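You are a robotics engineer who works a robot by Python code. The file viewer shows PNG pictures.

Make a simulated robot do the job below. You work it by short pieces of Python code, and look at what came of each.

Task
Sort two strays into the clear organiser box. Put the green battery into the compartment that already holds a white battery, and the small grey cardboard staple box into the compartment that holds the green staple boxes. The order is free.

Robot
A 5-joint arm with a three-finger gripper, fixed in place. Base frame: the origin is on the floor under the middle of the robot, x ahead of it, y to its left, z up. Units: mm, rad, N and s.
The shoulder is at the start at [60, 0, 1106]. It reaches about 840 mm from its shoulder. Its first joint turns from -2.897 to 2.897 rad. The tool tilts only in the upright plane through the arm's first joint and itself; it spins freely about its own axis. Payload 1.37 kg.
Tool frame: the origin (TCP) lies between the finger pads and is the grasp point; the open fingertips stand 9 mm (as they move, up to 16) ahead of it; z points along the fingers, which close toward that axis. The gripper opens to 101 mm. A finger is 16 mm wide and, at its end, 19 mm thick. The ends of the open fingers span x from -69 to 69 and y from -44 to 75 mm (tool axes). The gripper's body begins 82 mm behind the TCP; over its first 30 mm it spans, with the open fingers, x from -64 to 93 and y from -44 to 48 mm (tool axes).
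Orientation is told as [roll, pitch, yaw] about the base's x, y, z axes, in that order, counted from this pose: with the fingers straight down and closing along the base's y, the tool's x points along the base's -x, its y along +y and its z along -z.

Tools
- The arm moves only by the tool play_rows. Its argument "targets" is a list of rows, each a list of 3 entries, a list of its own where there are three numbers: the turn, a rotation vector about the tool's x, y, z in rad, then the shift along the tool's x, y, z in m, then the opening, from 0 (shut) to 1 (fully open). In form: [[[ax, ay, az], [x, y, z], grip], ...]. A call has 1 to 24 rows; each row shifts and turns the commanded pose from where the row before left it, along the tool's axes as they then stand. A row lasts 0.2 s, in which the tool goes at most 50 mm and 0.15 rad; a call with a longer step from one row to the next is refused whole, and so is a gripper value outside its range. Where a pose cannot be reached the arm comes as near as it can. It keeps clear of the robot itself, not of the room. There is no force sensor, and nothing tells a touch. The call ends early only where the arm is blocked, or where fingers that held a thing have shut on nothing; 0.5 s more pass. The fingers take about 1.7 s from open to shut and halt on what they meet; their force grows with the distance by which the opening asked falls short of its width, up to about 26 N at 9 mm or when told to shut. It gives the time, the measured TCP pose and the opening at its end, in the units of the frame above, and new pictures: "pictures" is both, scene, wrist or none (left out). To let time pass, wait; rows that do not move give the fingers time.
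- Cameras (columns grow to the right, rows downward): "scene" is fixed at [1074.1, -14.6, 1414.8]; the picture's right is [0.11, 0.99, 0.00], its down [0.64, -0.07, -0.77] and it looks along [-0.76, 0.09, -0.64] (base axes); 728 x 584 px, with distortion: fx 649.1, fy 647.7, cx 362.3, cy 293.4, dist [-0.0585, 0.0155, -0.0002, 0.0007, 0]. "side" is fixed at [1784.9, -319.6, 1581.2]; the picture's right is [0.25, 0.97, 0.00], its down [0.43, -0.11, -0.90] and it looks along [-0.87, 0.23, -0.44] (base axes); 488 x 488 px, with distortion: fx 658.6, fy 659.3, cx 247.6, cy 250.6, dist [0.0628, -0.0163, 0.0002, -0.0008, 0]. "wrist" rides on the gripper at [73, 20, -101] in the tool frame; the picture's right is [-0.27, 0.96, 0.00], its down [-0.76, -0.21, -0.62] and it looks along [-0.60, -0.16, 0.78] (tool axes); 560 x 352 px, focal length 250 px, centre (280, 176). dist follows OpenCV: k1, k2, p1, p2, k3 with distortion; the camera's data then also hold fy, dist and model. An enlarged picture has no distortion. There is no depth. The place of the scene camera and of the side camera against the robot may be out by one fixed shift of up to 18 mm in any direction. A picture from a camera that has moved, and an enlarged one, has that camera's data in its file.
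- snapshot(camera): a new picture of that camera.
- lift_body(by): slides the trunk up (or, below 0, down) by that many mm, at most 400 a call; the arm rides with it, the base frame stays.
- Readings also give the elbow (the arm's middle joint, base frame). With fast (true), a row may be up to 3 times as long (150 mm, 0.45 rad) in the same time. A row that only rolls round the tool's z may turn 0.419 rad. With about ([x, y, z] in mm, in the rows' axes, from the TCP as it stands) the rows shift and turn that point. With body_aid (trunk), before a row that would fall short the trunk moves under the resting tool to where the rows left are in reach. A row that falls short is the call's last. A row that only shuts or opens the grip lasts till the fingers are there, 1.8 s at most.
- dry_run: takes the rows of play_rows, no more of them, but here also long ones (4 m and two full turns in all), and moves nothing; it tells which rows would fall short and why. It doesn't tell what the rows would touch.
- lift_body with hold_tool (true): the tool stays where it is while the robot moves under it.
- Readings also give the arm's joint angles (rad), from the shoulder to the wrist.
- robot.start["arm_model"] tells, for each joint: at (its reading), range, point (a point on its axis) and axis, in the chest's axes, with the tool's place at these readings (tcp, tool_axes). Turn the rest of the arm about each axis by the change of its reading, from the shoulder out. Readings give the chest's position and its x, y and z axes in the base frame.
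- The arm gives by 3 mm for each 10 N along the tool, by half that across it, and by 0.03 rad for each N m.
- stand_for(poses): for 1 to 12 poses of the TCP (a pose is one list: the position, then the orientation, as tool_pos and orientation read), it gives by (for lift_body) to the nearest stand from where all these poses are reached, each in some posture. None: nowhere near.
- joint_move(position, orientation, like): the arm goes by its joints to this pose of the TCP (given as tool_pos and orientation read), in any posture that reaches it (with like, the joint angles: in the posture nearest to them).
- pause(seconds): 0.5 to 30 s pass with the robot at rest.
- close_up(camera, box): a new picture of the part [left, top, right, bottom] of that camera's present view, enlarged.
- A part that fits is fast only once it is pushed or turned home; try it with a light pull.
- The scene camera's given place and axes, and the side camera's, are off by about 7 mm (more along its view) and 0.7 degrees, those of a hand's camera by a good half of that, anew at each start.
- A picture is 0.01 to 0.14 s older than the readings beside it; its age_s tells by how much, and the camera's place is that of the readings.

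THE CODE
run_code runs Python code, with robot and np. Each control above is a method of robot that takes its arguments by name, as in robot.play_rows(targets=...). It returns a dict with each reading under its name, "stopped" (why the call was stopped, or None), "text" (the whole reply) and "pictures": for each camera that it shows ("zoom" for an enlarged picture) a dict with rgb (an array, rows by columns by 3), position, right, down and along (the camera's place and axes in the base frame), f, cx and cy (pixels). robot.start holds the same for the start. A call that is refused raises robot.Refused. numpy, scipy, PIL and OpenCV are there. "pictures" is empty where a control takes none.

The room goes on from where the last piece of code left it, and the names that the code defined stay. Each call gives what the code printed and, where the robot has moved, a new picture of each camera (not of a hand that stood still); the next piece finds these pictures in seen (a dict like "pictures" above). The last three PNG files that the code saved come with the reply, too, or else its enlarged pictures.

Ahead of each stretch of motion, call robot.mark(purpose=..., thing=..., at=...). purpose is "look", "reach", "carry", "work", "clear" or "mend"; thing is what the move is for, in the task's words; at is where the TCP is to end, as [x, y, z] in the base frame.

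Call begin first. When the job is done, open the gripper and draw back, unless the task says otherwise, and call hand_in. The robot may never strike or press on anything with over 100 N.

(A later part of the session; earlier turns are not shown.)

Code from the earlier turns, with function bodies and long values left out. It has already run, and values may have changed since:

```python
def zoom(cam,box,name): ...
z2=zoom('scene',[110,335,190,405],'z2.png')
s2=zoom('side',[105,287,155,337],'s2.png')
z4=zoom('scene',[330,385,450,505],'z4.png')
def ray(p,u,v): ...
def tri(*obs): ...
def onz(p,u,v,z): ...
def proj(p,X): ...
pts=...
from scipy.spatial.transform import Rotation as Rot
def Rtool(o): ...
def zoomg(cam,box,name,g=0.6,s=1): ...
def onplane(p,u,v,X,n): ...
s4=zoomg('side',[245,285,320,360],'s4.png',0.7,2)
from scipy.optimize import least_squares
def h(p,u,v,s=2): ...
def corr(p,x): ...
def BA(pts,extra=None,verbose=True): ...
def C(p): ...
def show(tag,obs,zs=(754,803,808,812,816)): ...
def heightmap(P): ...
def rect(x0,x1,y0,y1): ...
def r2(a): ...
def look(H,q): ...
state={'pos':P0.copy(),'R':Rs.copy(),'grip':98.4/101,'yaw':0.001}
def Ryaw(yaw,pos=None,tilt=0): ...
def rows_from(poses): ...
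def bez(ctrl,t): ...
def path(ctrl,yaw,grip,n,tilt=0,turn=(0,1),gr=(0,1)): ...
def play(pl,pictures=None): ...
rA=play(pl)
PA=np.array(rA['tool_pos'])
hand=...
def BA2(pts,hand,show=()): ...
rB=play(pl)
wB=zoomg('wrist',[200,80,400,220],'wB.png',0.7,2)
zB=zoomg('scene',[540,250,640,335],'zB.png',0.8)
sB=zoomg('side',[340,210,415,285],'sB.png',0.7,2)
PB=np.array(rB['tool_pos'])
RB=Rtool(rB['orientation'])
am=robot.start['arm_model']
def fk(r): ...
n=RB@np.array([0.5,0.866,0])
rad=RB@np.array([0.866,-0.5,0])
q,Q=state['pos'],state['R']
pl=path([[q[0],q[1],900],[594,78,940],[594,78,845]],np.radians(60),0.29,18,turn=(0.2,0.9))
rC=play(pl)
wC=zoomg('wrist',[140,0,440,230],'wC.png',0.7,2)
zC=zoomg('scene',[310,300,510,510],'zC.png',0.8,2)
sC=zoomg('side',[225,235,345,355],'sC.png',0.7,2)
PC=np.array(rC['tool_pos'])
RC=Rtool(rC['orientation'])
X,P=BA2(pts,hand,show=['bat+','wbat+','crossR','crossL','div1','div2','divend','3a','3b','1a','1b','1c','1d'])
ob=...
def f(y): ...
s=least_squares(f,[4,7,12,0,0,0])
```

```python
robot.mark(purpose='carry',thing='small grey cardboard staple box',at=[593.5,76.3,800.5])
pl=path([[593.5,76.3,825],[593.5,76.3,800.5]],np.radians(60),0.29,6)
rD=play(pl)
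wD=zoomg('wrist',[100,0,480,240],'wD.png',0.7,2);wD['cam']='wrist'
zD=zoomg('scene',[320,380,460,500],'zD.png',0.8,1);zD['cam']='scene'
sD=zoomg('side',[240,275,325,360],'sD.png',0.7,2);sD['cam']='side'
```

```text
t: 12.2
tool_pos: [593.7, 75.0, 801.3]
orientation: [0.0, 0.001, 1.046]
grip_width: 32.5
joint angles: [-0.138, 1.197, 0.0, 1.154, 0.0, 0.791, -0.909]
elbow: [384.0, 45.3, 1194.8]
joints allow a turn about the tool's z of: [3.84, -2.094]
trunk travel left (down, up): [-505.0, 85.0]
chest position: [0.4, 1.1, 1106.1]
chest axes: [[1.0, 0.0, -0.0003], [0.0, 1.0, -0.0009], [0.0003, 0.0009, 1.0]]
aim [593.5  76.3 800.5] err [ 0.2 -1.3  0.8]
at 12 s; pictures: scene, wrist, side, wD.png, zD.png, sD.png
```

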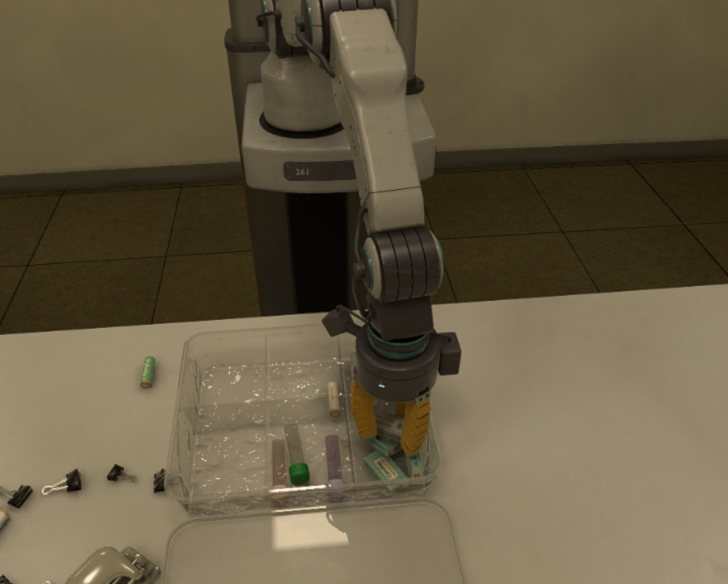

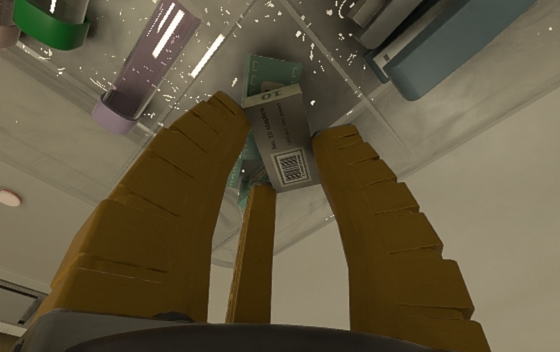

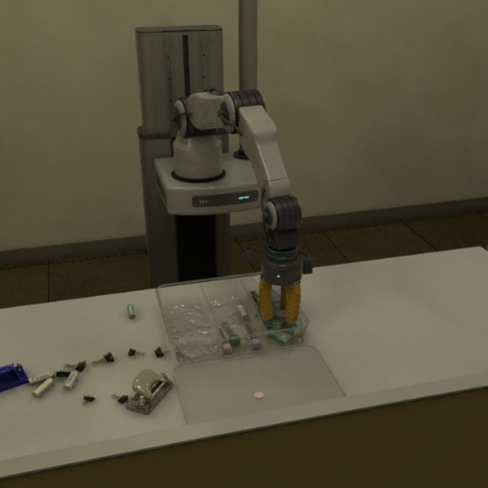

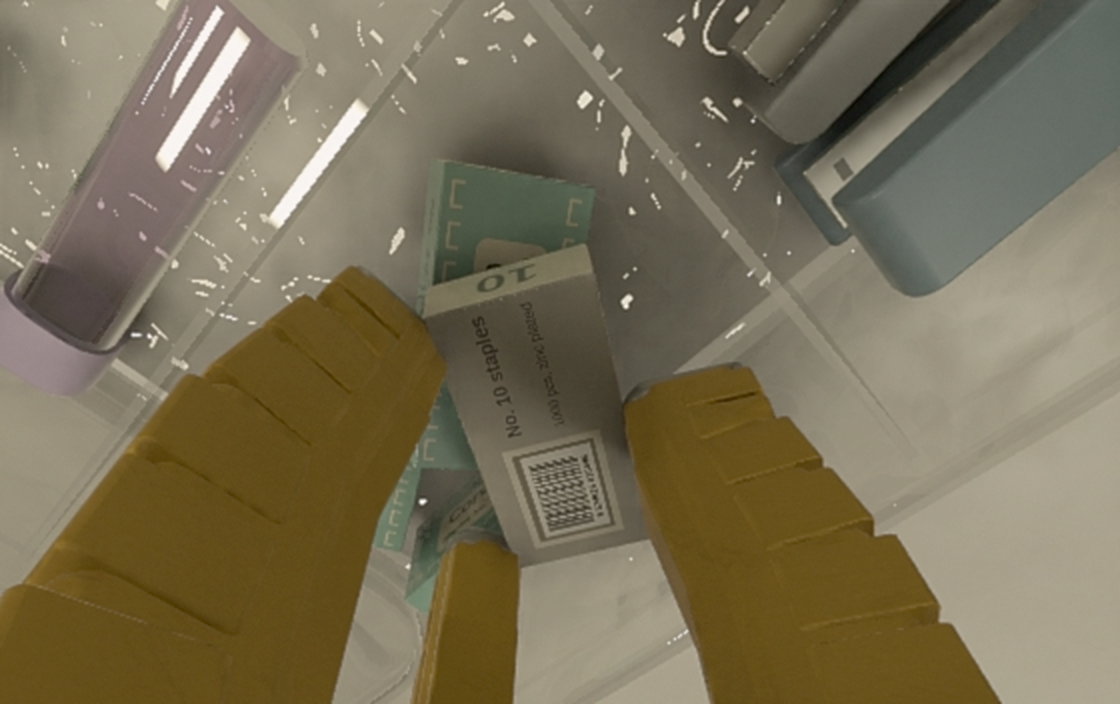

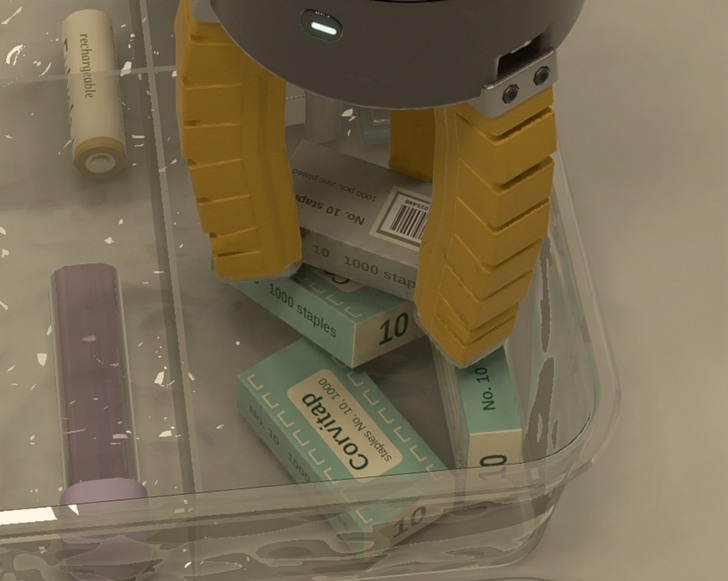

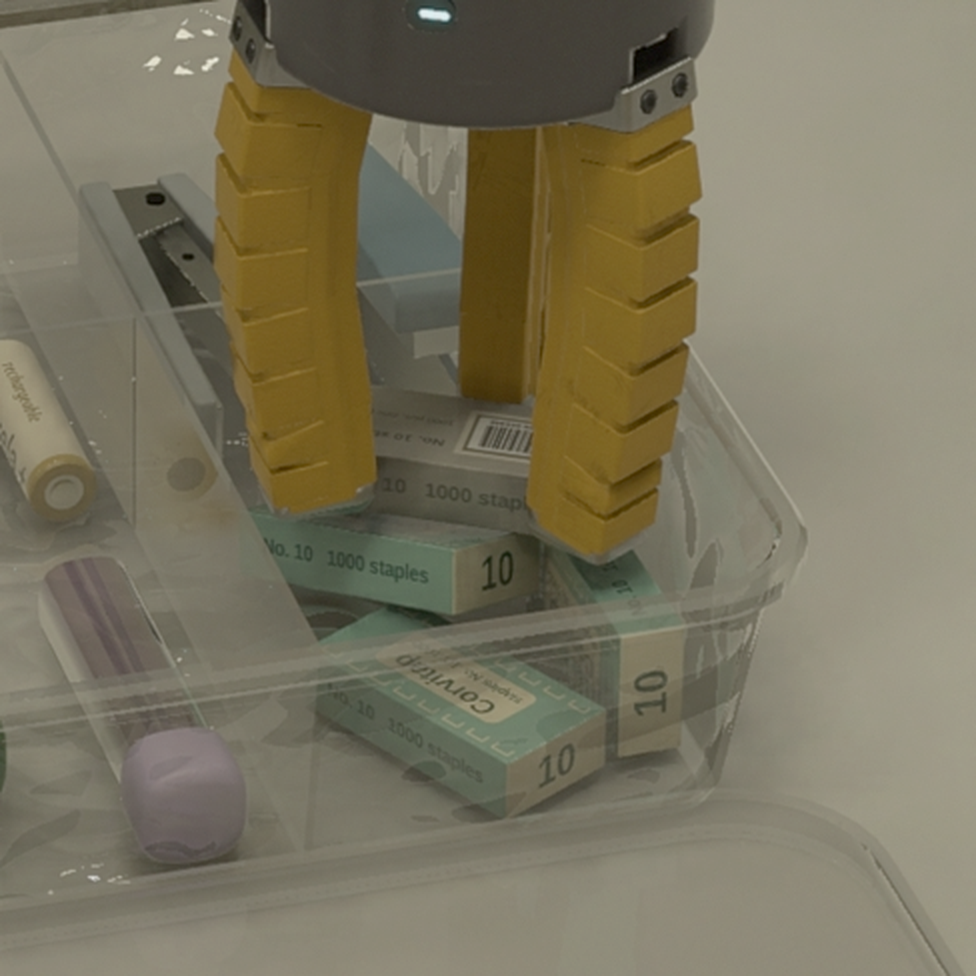

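```python
robot.mark(purpose='clear',thing='small grey cardboard staple box',at=[593.5,76.3,850.])
q,Q=state['pos'],state['R']
rE=play(dict(poses=[(q,Q,0.47)],yaw=state['yaw'],tilt=0))
wE=zoomg('wrist',[100,0,480,240],'wE.png',0.7,2);wE['cam']='wrist'
zE=zoomg('scene',[320,380,460,500],'zE.png',0.8,1);zE['cam']='scene'
sE=zoomg('side',[240,275,325,360],'sE.png',0.7,2);sE['cam']='side'
```

```text
t: 13.2
tool_pos: [593.7, 75.3, 799.4]
orientation: [0.0, 0.001, 1.046]
grip_width: 47.0
joint angles: [-0.138, 1.201, 0.0, 1.15, 0.0, 0.791, -0.909]
elbow: [383.5, 44.6, 1198.2]
joints allow a turn about the tool's z of: [3.84, -2.094]
trunk travel left (down, up): [-505.0, 85.0]
chest position: [0.6, 1.1, 1106.1]
chest axes: [[1.0, 0.0, -0.0005], [0.0, 1.0, -0.0009], [0.0005, 0.0009, 1.0]]
aim [593.5  76.3 800.5] err [ 0.2 -1.  -1.1]
at 13 s; pictures: scene, wrist, side, wE.png, zE.png, sE.png
```

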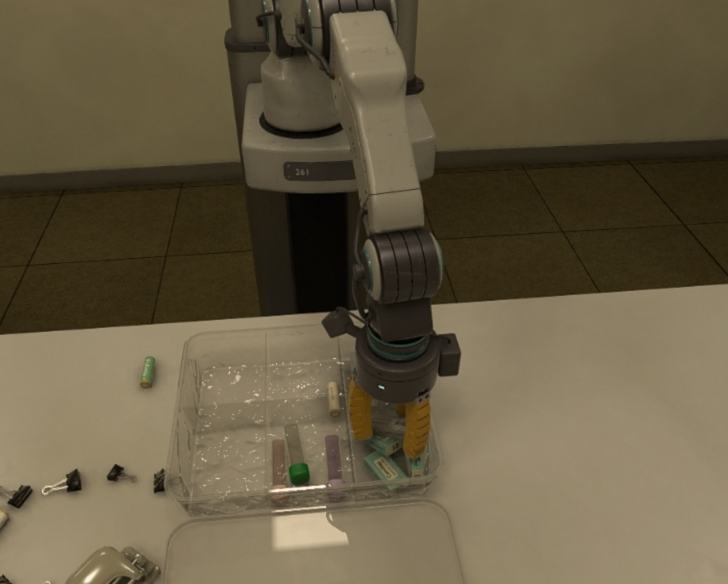

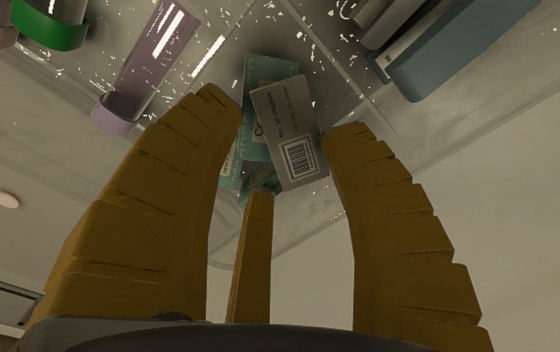

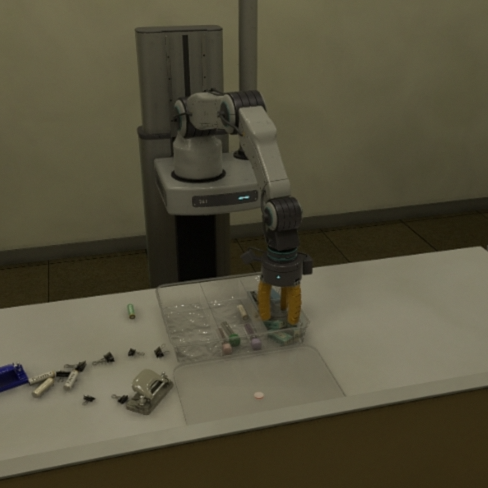

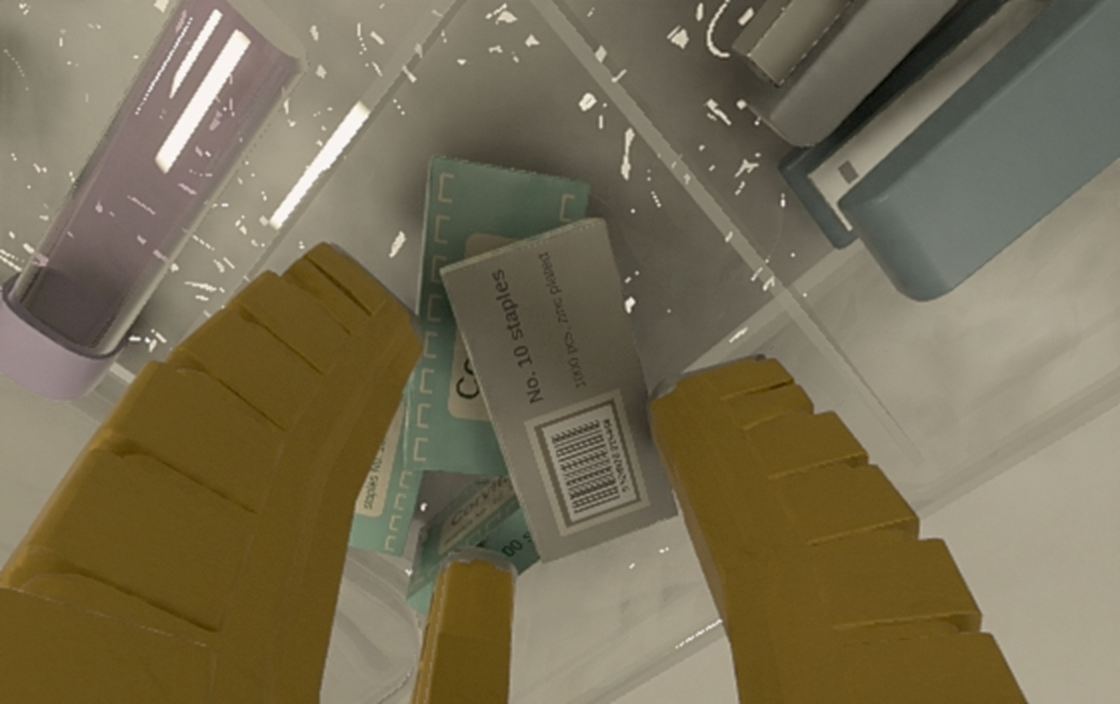

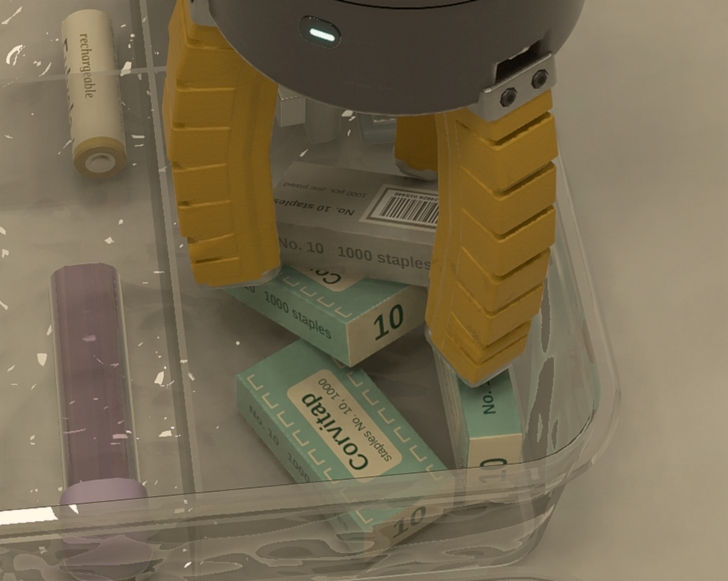

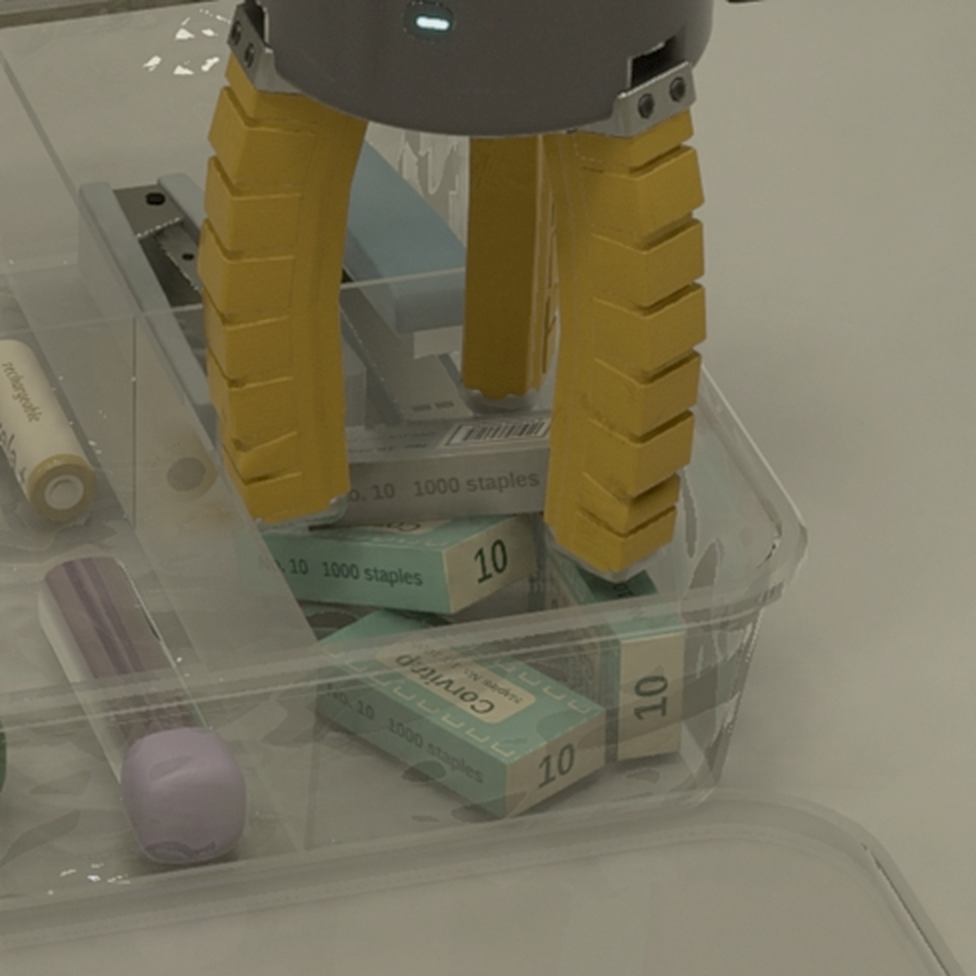

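```python
b1=P['bat+'];b0=(onz(C(z2),368,173,766)+onz(C(s2),243,163,766))/2;print(b1,b0,onz(C(z2),368,173,766),onz(C(s2),243,163,766))
bt=np.array([436.3,-243.8])
robot.mark(purpose='clear',thing='small grey cardboard staple box',at=[593.5,76.3,845.])
rF=play(path([[593.5,76.3,845]],np.radians(60),0.47,4))
robot.mark(purpose='reach',thing='green battery',at=[bt[0],bt[1],768.])
pl=path([[580,50,885],[bt[0],bt[1]-10,915],[bt[0],bt[1],805]],0.0,0.47,15,turn=(0,0.9))
print(np.array([p[0] for p in pl['poses']]).round())
rG=play(pl)
wG=zoomg('wrist',[180,40,380,180],'wG.png',0.7,2);wG['cam']='wrist'
zG=zoomg('scene',[70,245,210,405],'zG.png',0.8,2);zG['cam']='scene'
zF=zoomg('scene',[320,380,460,500],'zF.png',0.8,1);zF['cam']='scene'
```

```text
[ 461.39306675 -239.22007749  758.91925845] [ 413.35 -238.15  766.  ] [ 413.6 -237.   766. ] [ 413.1 -239.3  766. ]
t: 14.4
tool_pos: [593.8, 75.2, 845.3]
orientation: [0.0, 0.001, 1.046]
grip_width: 47.0
joint angles: [-0.138, 1.105, 0.0, 1.182, 0.0, 0.855, -0.908]
elbow: [372.0, 44.8, 1227.2]
joints allow a turn about the tool's z of: [3.84, -2.094]
trunk travel left (down, up): [-505.0, 85.0]
chest position: [0.5, 1.1, 1106.1]
chest axes: [[1.0, 0.0, -0.0005], [0.0, 1.0, -0.0009], [0.0005, 0.0009, 1.0]]
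aim [593.5  76.3 845. ] err [ 0.3 -1.1  0.3]
[[ 592.   74.  848.]
 [ 587.   64.  855.]
 [ 579.   46.  862.]
 [ 567.   22.  869.]
 [ 553.   -8.  875.]
 [ 536.  -42.  879.]
 [ 519.  -79.  881.]
 [ 501. -116.  881.]
 [ 483. -153.  877.]
 [ 467. -186.  869.]
 [ 453. -214.  857.]
 [ 443. -234.  840.]
 [ 438. -243.  822.]
 [ 436. -244.  809.]
 [ 436. -244.  805.]]
t: 18.3
tool_pos: [436.6, -245.4, 805.1]
orientation: [0.002, 0.003, -0.002]
grip_width: 47.0
joint angles: [0.576, 0.995, 0.0, 1.689, 0.0, 0.461, -0.576]
elbow: [313.5, -164.5, 1262.1]
joints allow a turn about the tool's z of: [3.491, -2.443]
trunk travel left (down, up): [-505.0, 85.0]
chest position: [0.7, -0.7, 1105.9]
chest axes: [[1.0, 0.0, -0.0001], [0.0, 1.0, 0.0], [0.0001, 0.0, 1.0]]
aim [ 436.3 -243.8  805. ] err [ 0.3 -1.6  0.1]
at 18 s; pictures: scene, wrist, side, wG.png, zG.png, zF.png
```

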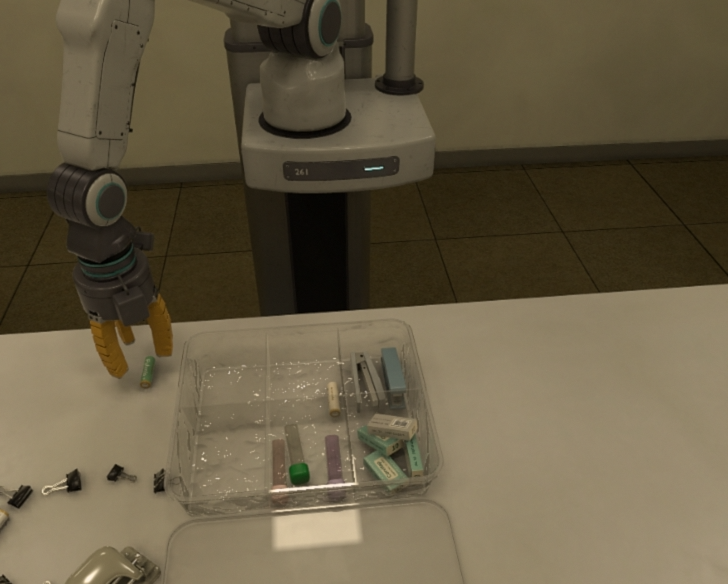

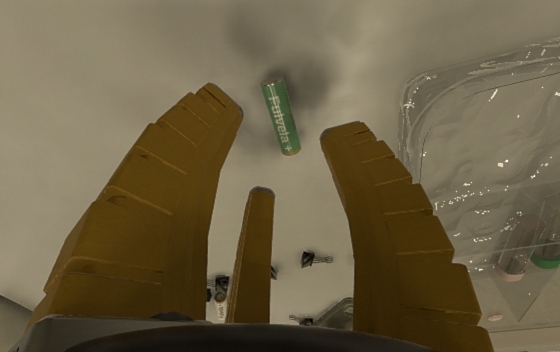

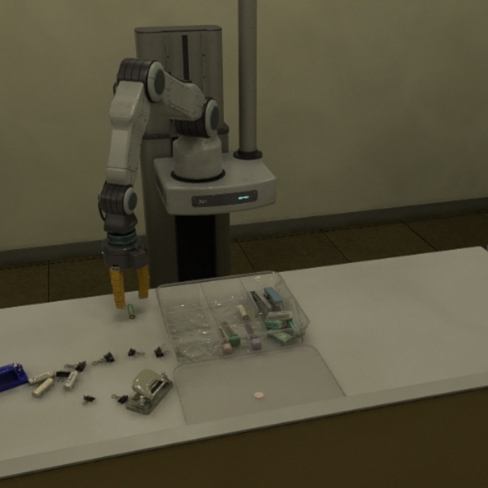

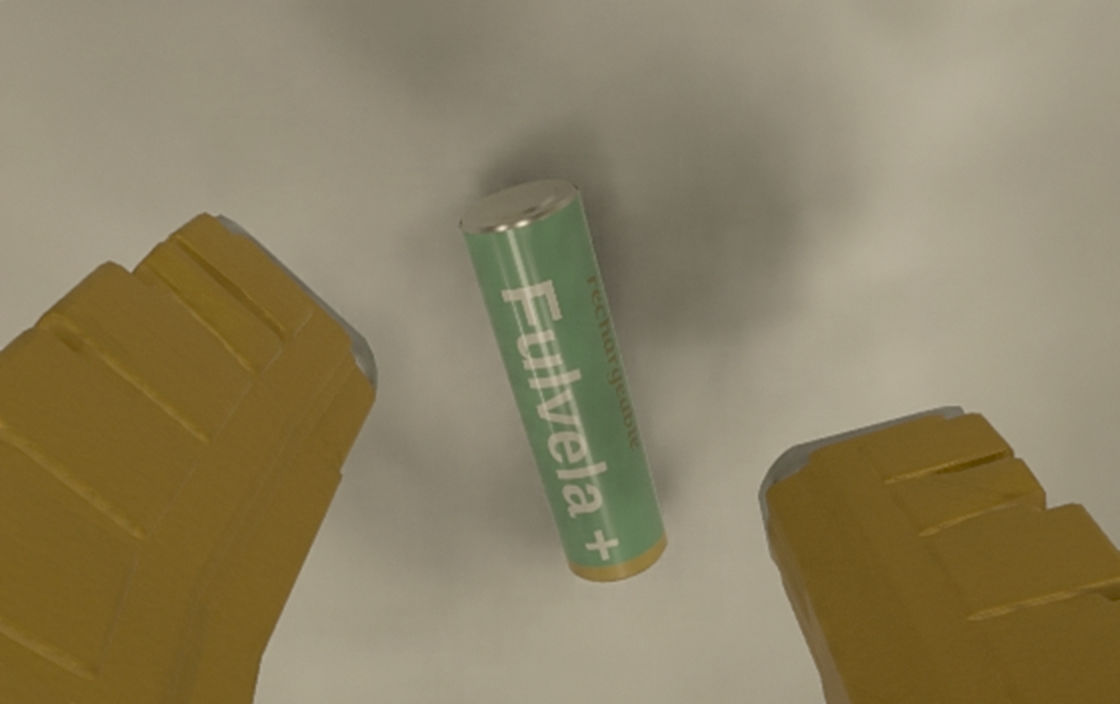

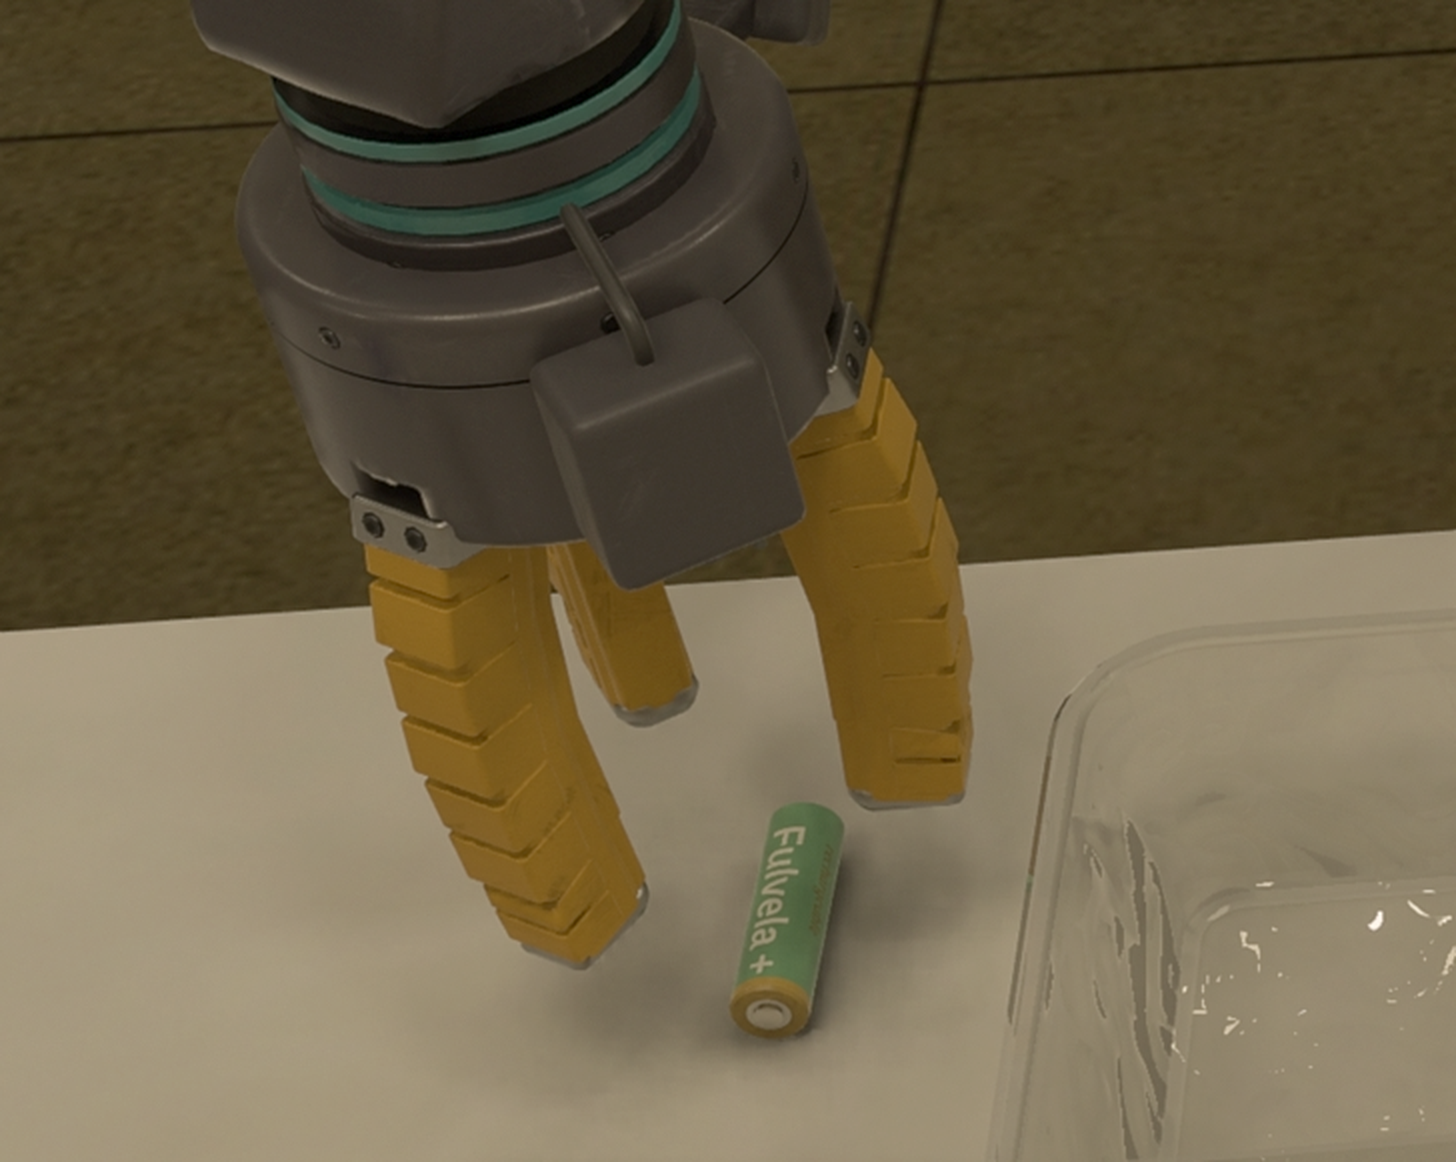

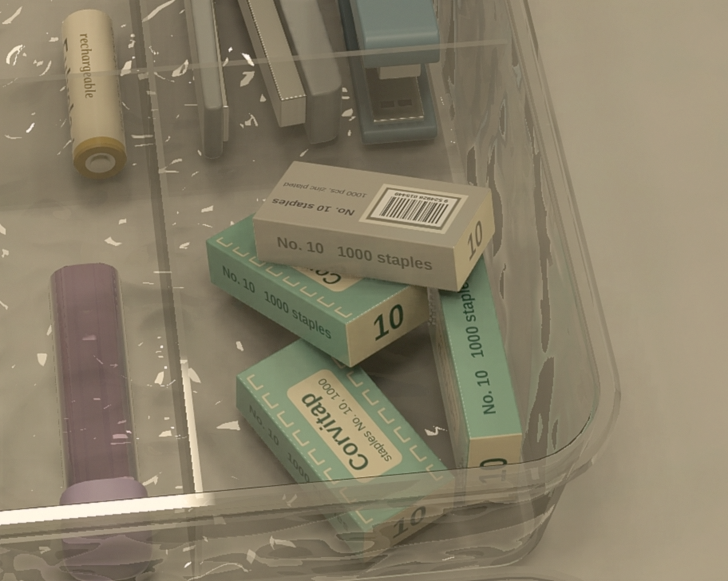

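```python
PG=np.array(rG['tool_pos']);RG=Rtool(rG['orientation'])
def T(*obs): return tri(*[(C(p),u,v) for p,u,v in obs])
print('plus sign',T(h(wG,602,545),(z2,316,358),(s2,258,253)), 'F',T(h(wG,503,292),(z2,331,207)))
e0=onz(C(wG),*h(wG,520,205)[1:],759.1);e1=onz(C(wG),*h(wG,618,555)[1:],759.1);print(e0,e1,RG.T@((e0+e1)/2-PG))
print('dia',np.linalg.norm(onz(C(wG),*h(wG,461,224)[1:],759.1)-onz(C(wG),*h(wG,580,190)[1:],759.1)))
for k,a in [('sc1',(373,524)),('sc2',(415,540)),('bs',(328,337))]:
    o=h(zG,*a);Y=PG+RG@P[k]
    print(k,((np.array(o[1:])-proj(C(o[0]),Y))/o[0]['f']*np.linalg.norm(Y-o[0]['position'])).round(1))
for nm,uv in [('tip',(872,809)),('inner',(846,785)),('outer',(965,795))]:
    print(nm,(RG.T@(onplane(C(zG),*h(zG,*uv)[1:],PG+[3,0,0],RG[:,0])-PG)).round(1))
```

```text
plus sign (array([ 455.5, -240.2,  766.2]), [0.7, 0.9, 0.1]) F (array([ 419.9, -243.1,  764.9]), [0.7, 0.7])
[ 412.8 -239.8  759.1] [ 462.2 -240.1  759.1] [-1.027094    5.35978401 46.00793729]
dia 14.400347218036105
sc1 [2.2 1.9]
sc2 [2.4 2.2]
bs [0.6 0.7]
tip [-3.  28.3 16.6]
inner [-3.  24.9  9.9]
outer [-3.  45.6 14.7]
at 18 s; pictures: none, as the robot has not moved
```

```python
robot.mark(purpose='reach',thing='green battery',at=[437.2,-243.3,768.2])
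pl=path([[437.2,-243.3,785],[437.2,-243.3,768.2]],0.0,0.47,5)
q,Q,_=pl['poses'][-1]
pl['poses']+=[(q,Q,0.125)]
rH=play(pl)
wH=zoomg('wrist',[180,60,380,200],'wH.png',0.7,2);wH['cam']='wrist'
zH=zoomg('scene',[100,325,190,405],'zH.png',0.8,1);zH['cam']='scene'
sH=zoomg('side',[100,275,160,335],'sH.png',0.7,2);sH['cam']='side'
```

```text
t: 21.3
tool_pos: [437.0, -244.6, 768.6]
orientation: [0.002, 0.003, -0.002]
grip_width: 14.9
joint angles: [0.574, 1.087, 0.0, 1.653, 0.0, 0.405, -0.572]
elbow: [323.6, -170.6, 1231.7]
joints allow a turn about the tool's z of: [3.491, -2.443]
trunk travel left (down, up): [-505.0, 85.0]
chest position: [0.7, -0.6, 1105.9]
chest axes: [[1.0, 0.0, 0.0], [0.0, 1.0, 0.0], [0.0, 0.0, 1.0]]
aim [ 437.2 -243.3  768.2] err [-0.2 -1.3  0.4]
at 21 s; pictures: scene, wrist, side, wH.png, zH.png, sH.png
```

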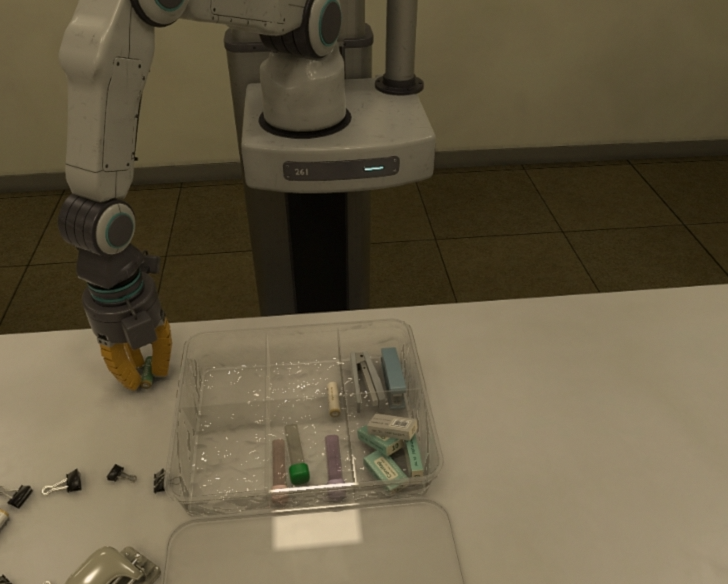

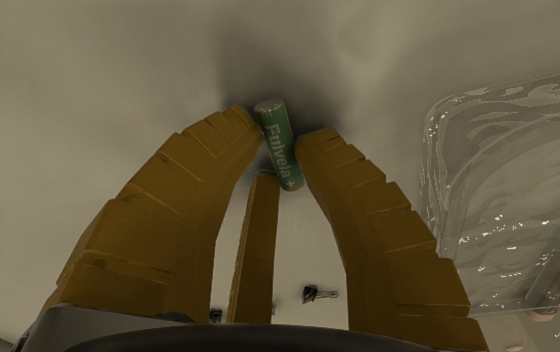

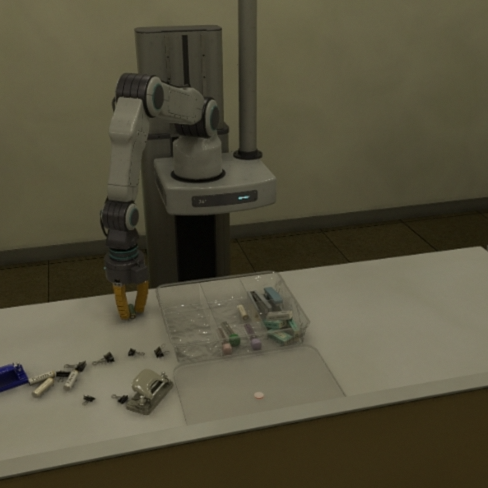

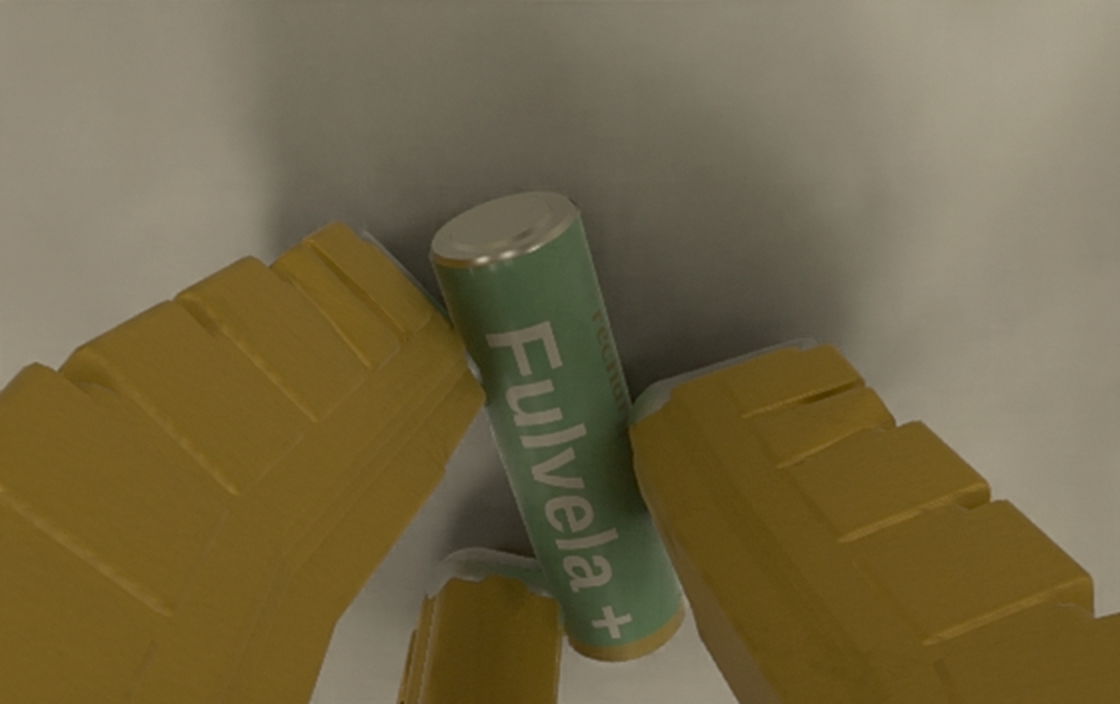

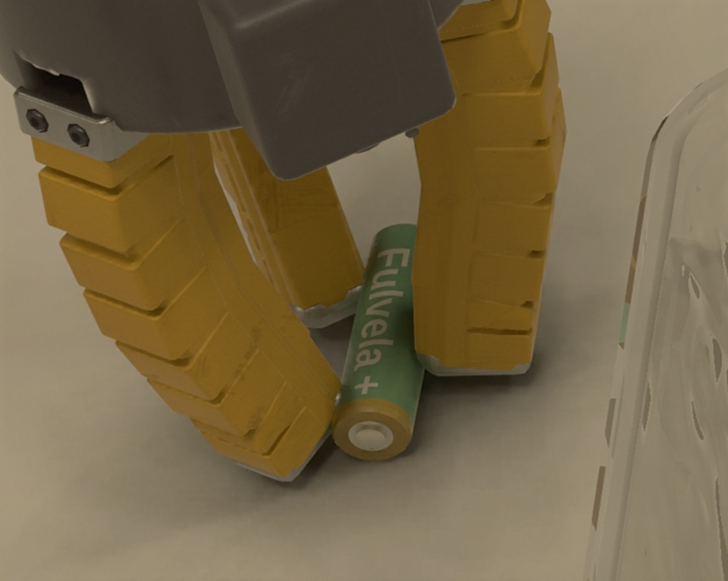

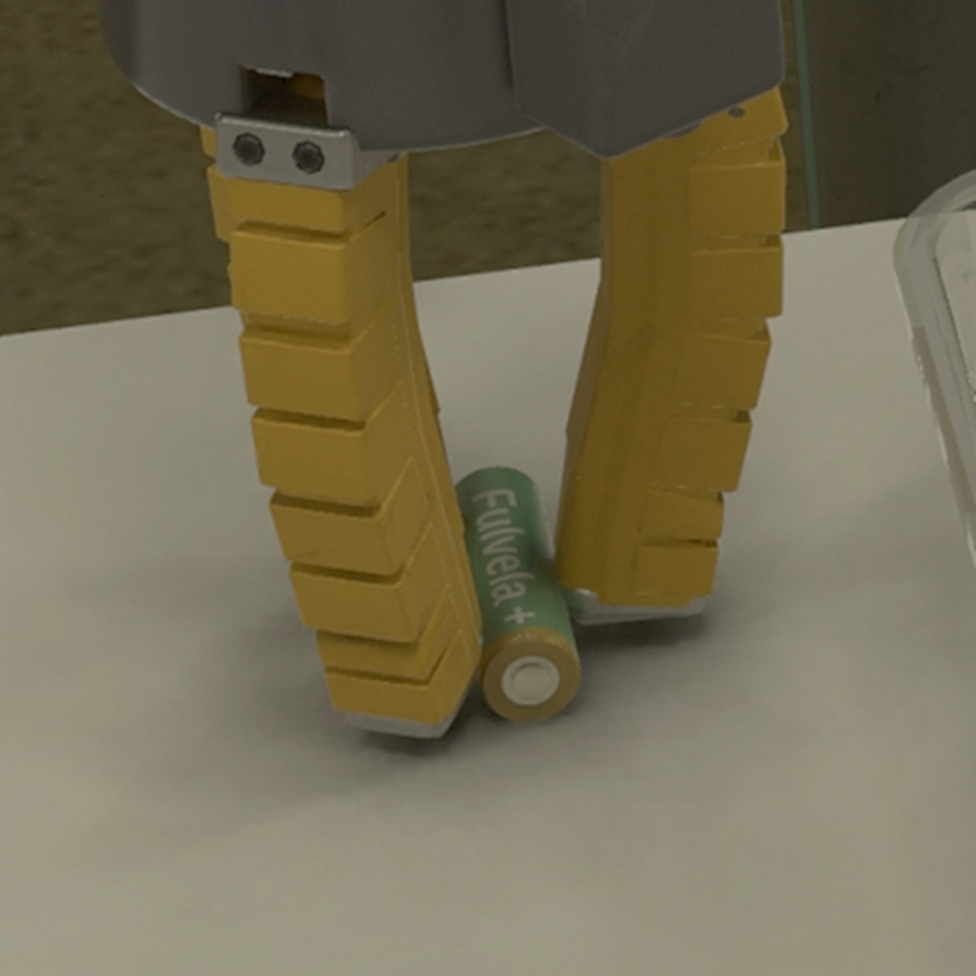

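```python
robot.mark(purpose='carry',thing='green battery',at=[484.,-34.,771.5])
pl=path([[437.2,-243.3,850],[440,-235,890],[484,-34,900],[484,-34,830]],0.0,0.125,14)
print(np.array([p[0] for p in pl['poses']]).round())
rI=play(pl)
wI=zoomg('wrist',[100,0,480,240],'wI.png',0.7,2);wI['cam']='wrist'
zI=zoomg('scene',[220,260,390,440],'zI.png',0.8,2);zI['cam']='scene'
sI=zoomg('side',[175,240,275,340],'sI.png',0.7,2);sI['cam']='side'
```

```text
[[ 437. -243.  772.]
 [ 437. -243.  783.]
 [ 438. -242.  801.]
 [ 439. -236.  825.]
 [ 443. -220.  848.]
 [ 449. -194.  865.]
 [ 456. -162.  874.]
 [ 463. -129.  877.]
 [ 470.  -98.  875.]
 [ 476.  -70.  868.]
 [ 481.  -50.  858.]
 [ 483.  -38.  844.]
 [ 484.  -34.  834.]
 [ 484.  -34.  830.]]
t: 25.2
tool_pos: [485.0, -34.2, 829.8]
orientation: [0.001, 0.003, -0.002]
grip_width: 14.9
joint angles: [0.084, 0.894, 0.0, 1.82, 0.0, 0.431, -0.082]
elbow: [343.7, -22.9, 1286.2]
joints allow a turn about the tool's z of: [2.967, -2.793]
trunk travel left (down, up): [-505.0, 85.0]
chest position: [0.2, 1.6, 1106.3]
chest axes: [[1.0, 0.0, -0.0002], [0.0, 1.0, -0.0006], [0.0002, 0.0006, 1.0]]
aim [484. -34. 830.] err [ 1.  -0.2 -0.2]
at 25 s; pictures: scene, wrist, side, wI.png, zI.png, sI.png
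```

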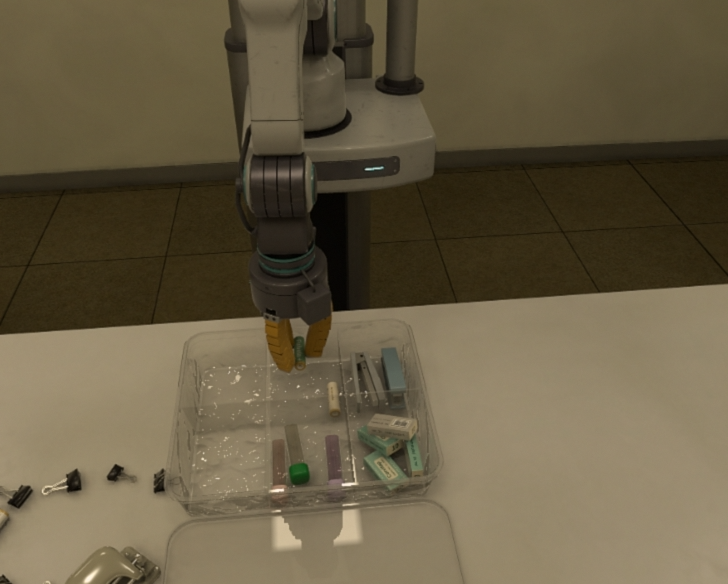

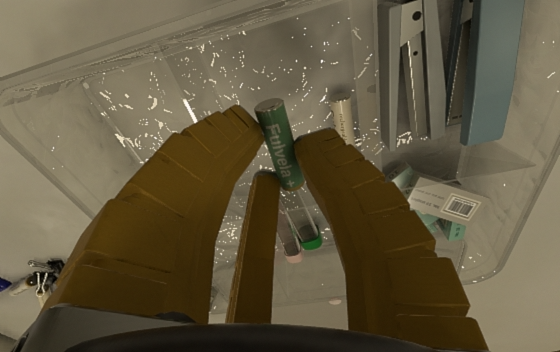

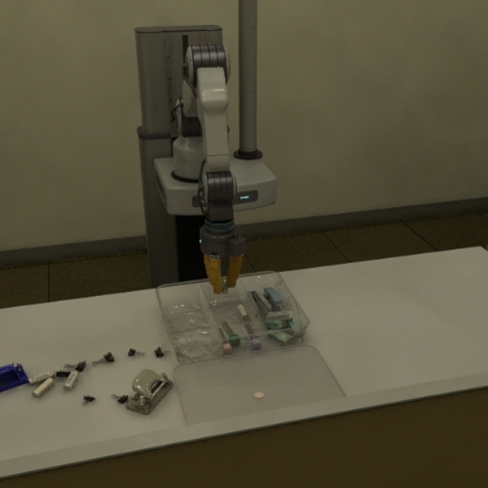

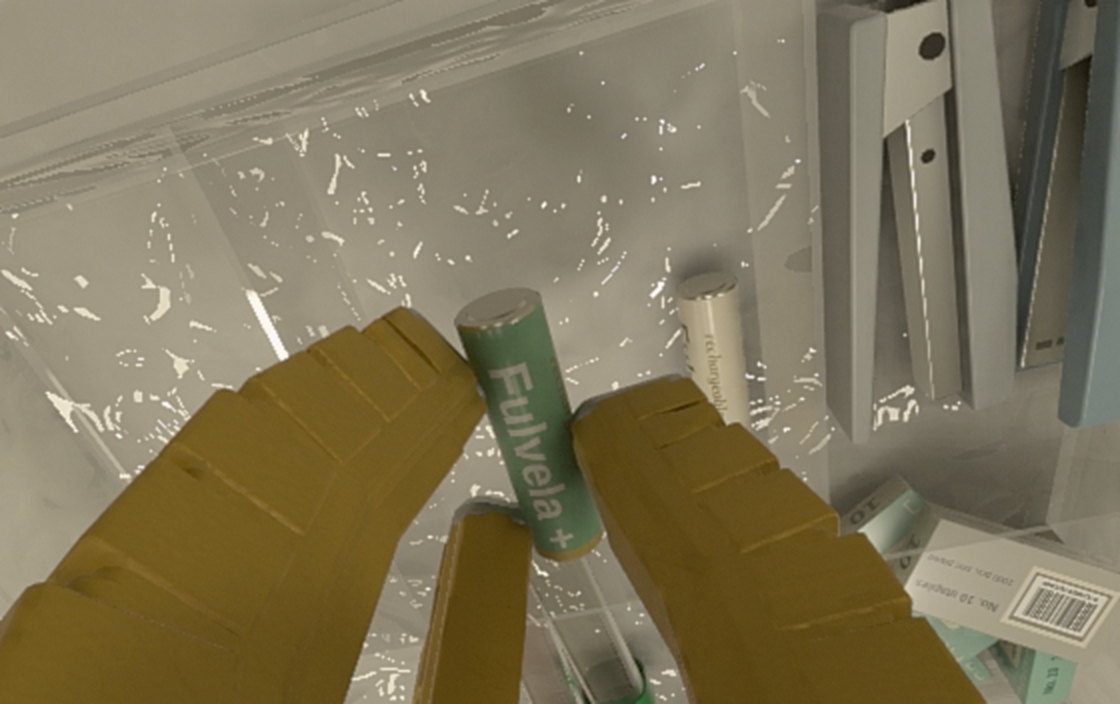

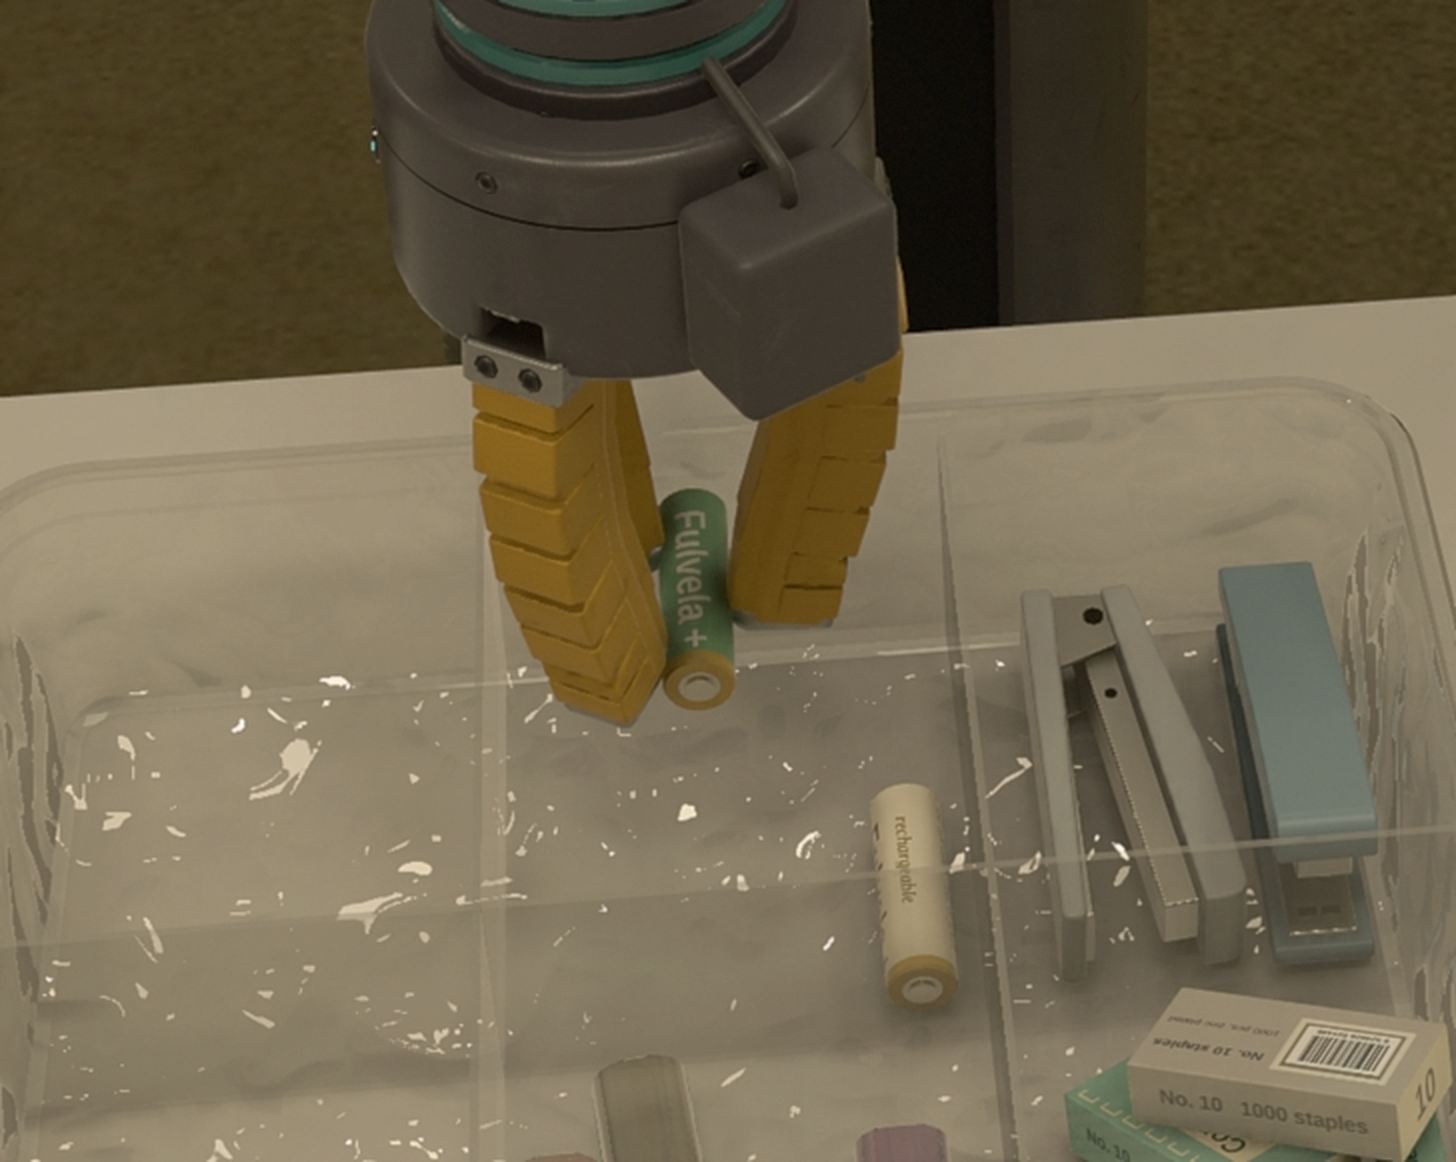

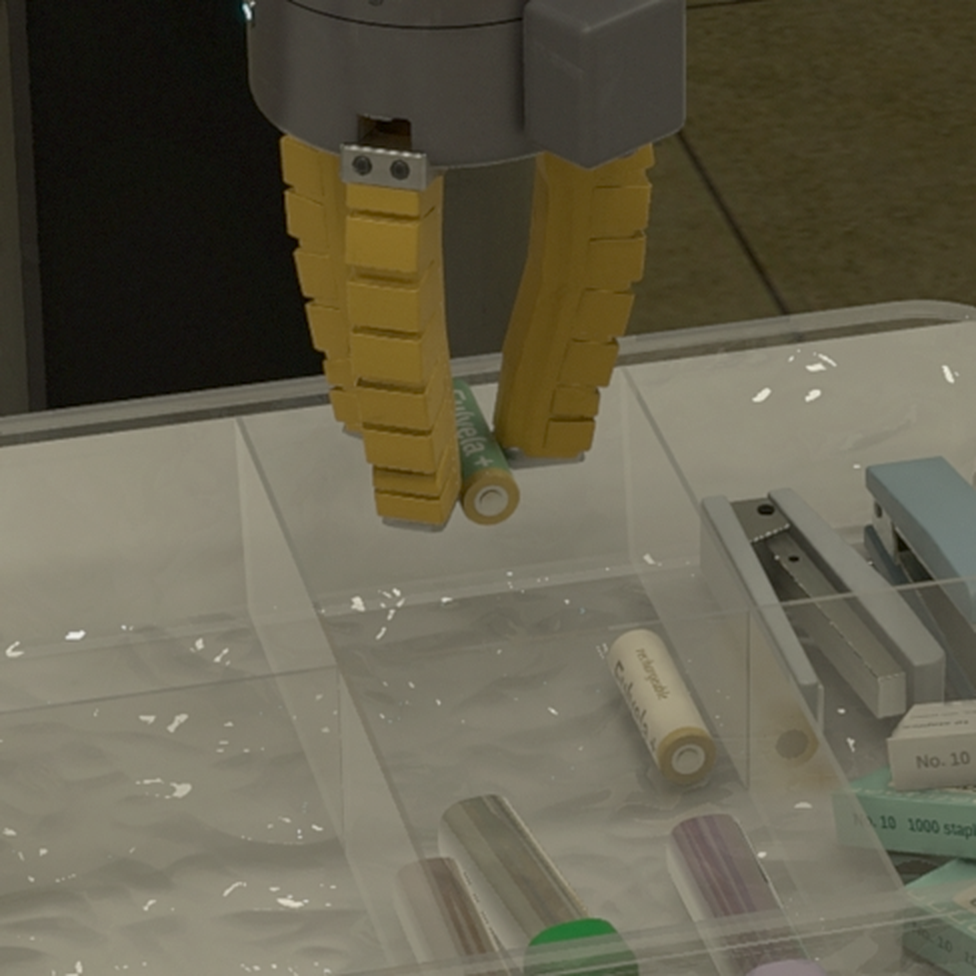

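```python
robot.mark(purpose='carry',thing='green battery',at=[479.,-35.,770.8])
rJ=play(path([[479,-35,815],[479,-35,795],[479,-35,770.8]],0.0,0.125,7))
if rJ['stopped'] is None and abs(rJ['tool_pos'][2]-770.8)<2.5:
    robot.mark(purpose='clear',thing='green battery',at=[440.,-20.,950.])
    q,Q=state['pos'],state['R']
    rK=play(dict(poses=[(q,Q,0.28)],yaw=0.0,tilt=0))
wK=zoomg('wrist',[100,0,480,240],'wK.png',0.7,2)
sK=zoomg('side',[175,250,275,350],'sK.png',0.7,2)
```

```text
t: 26.8
tool_pos: [479.1, -35.3, 770.7]
orientation: [0.001, 0.003, -0.002]
grip_width: 15.5
joint angles: [0.086, 1.042, 0.0, 1.796, 0.0, 0.307, -0.086]
elbow: [368.5, -25.3, 1247.6]
joints allow a turn about the tool's z of: [2.967, -2.793]
trunk travel left (down, up): [-505.0, 85.0]
chest position: [-0.1, 1.5, 1106.4]
chest axes: [[1.0, 0.0, 0.0001], [0.0, 1.0, -0.0006], [-0.0001, 0.0006, 1.0]]
aim [479.  -35.  770.8] err [ 0.1 -0.3 -0.1]
t: 27.8
tool_pos: [480.0, -36.2, 769.6]
orientation: [0.001, 0.003, 0.0]
grip_width: 27.4
joint angles: [0.086, 1.044, 0.0, 1.798, 0.0, 0.304, -0.084]
elbow: [368.5, -25.3, 1247.6]
joints allow a turn about the tool's z of: [2.967, -2.793]
trunk travel left (down, up): [-505.0, 85.0]
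chest position: [0.3, 1.6, 1106.3]
chest axes: [[1.0, 0.0, -0.0003], [0.0, 1.0, -0.0006], [0.0003, 0.0006, 1.0]]
aim [479.  -35.  770.8] err [ 1.  -1.2 -1.2]
at 28 s; pictures: scene, wrist, side, wK.png, sK.png
```

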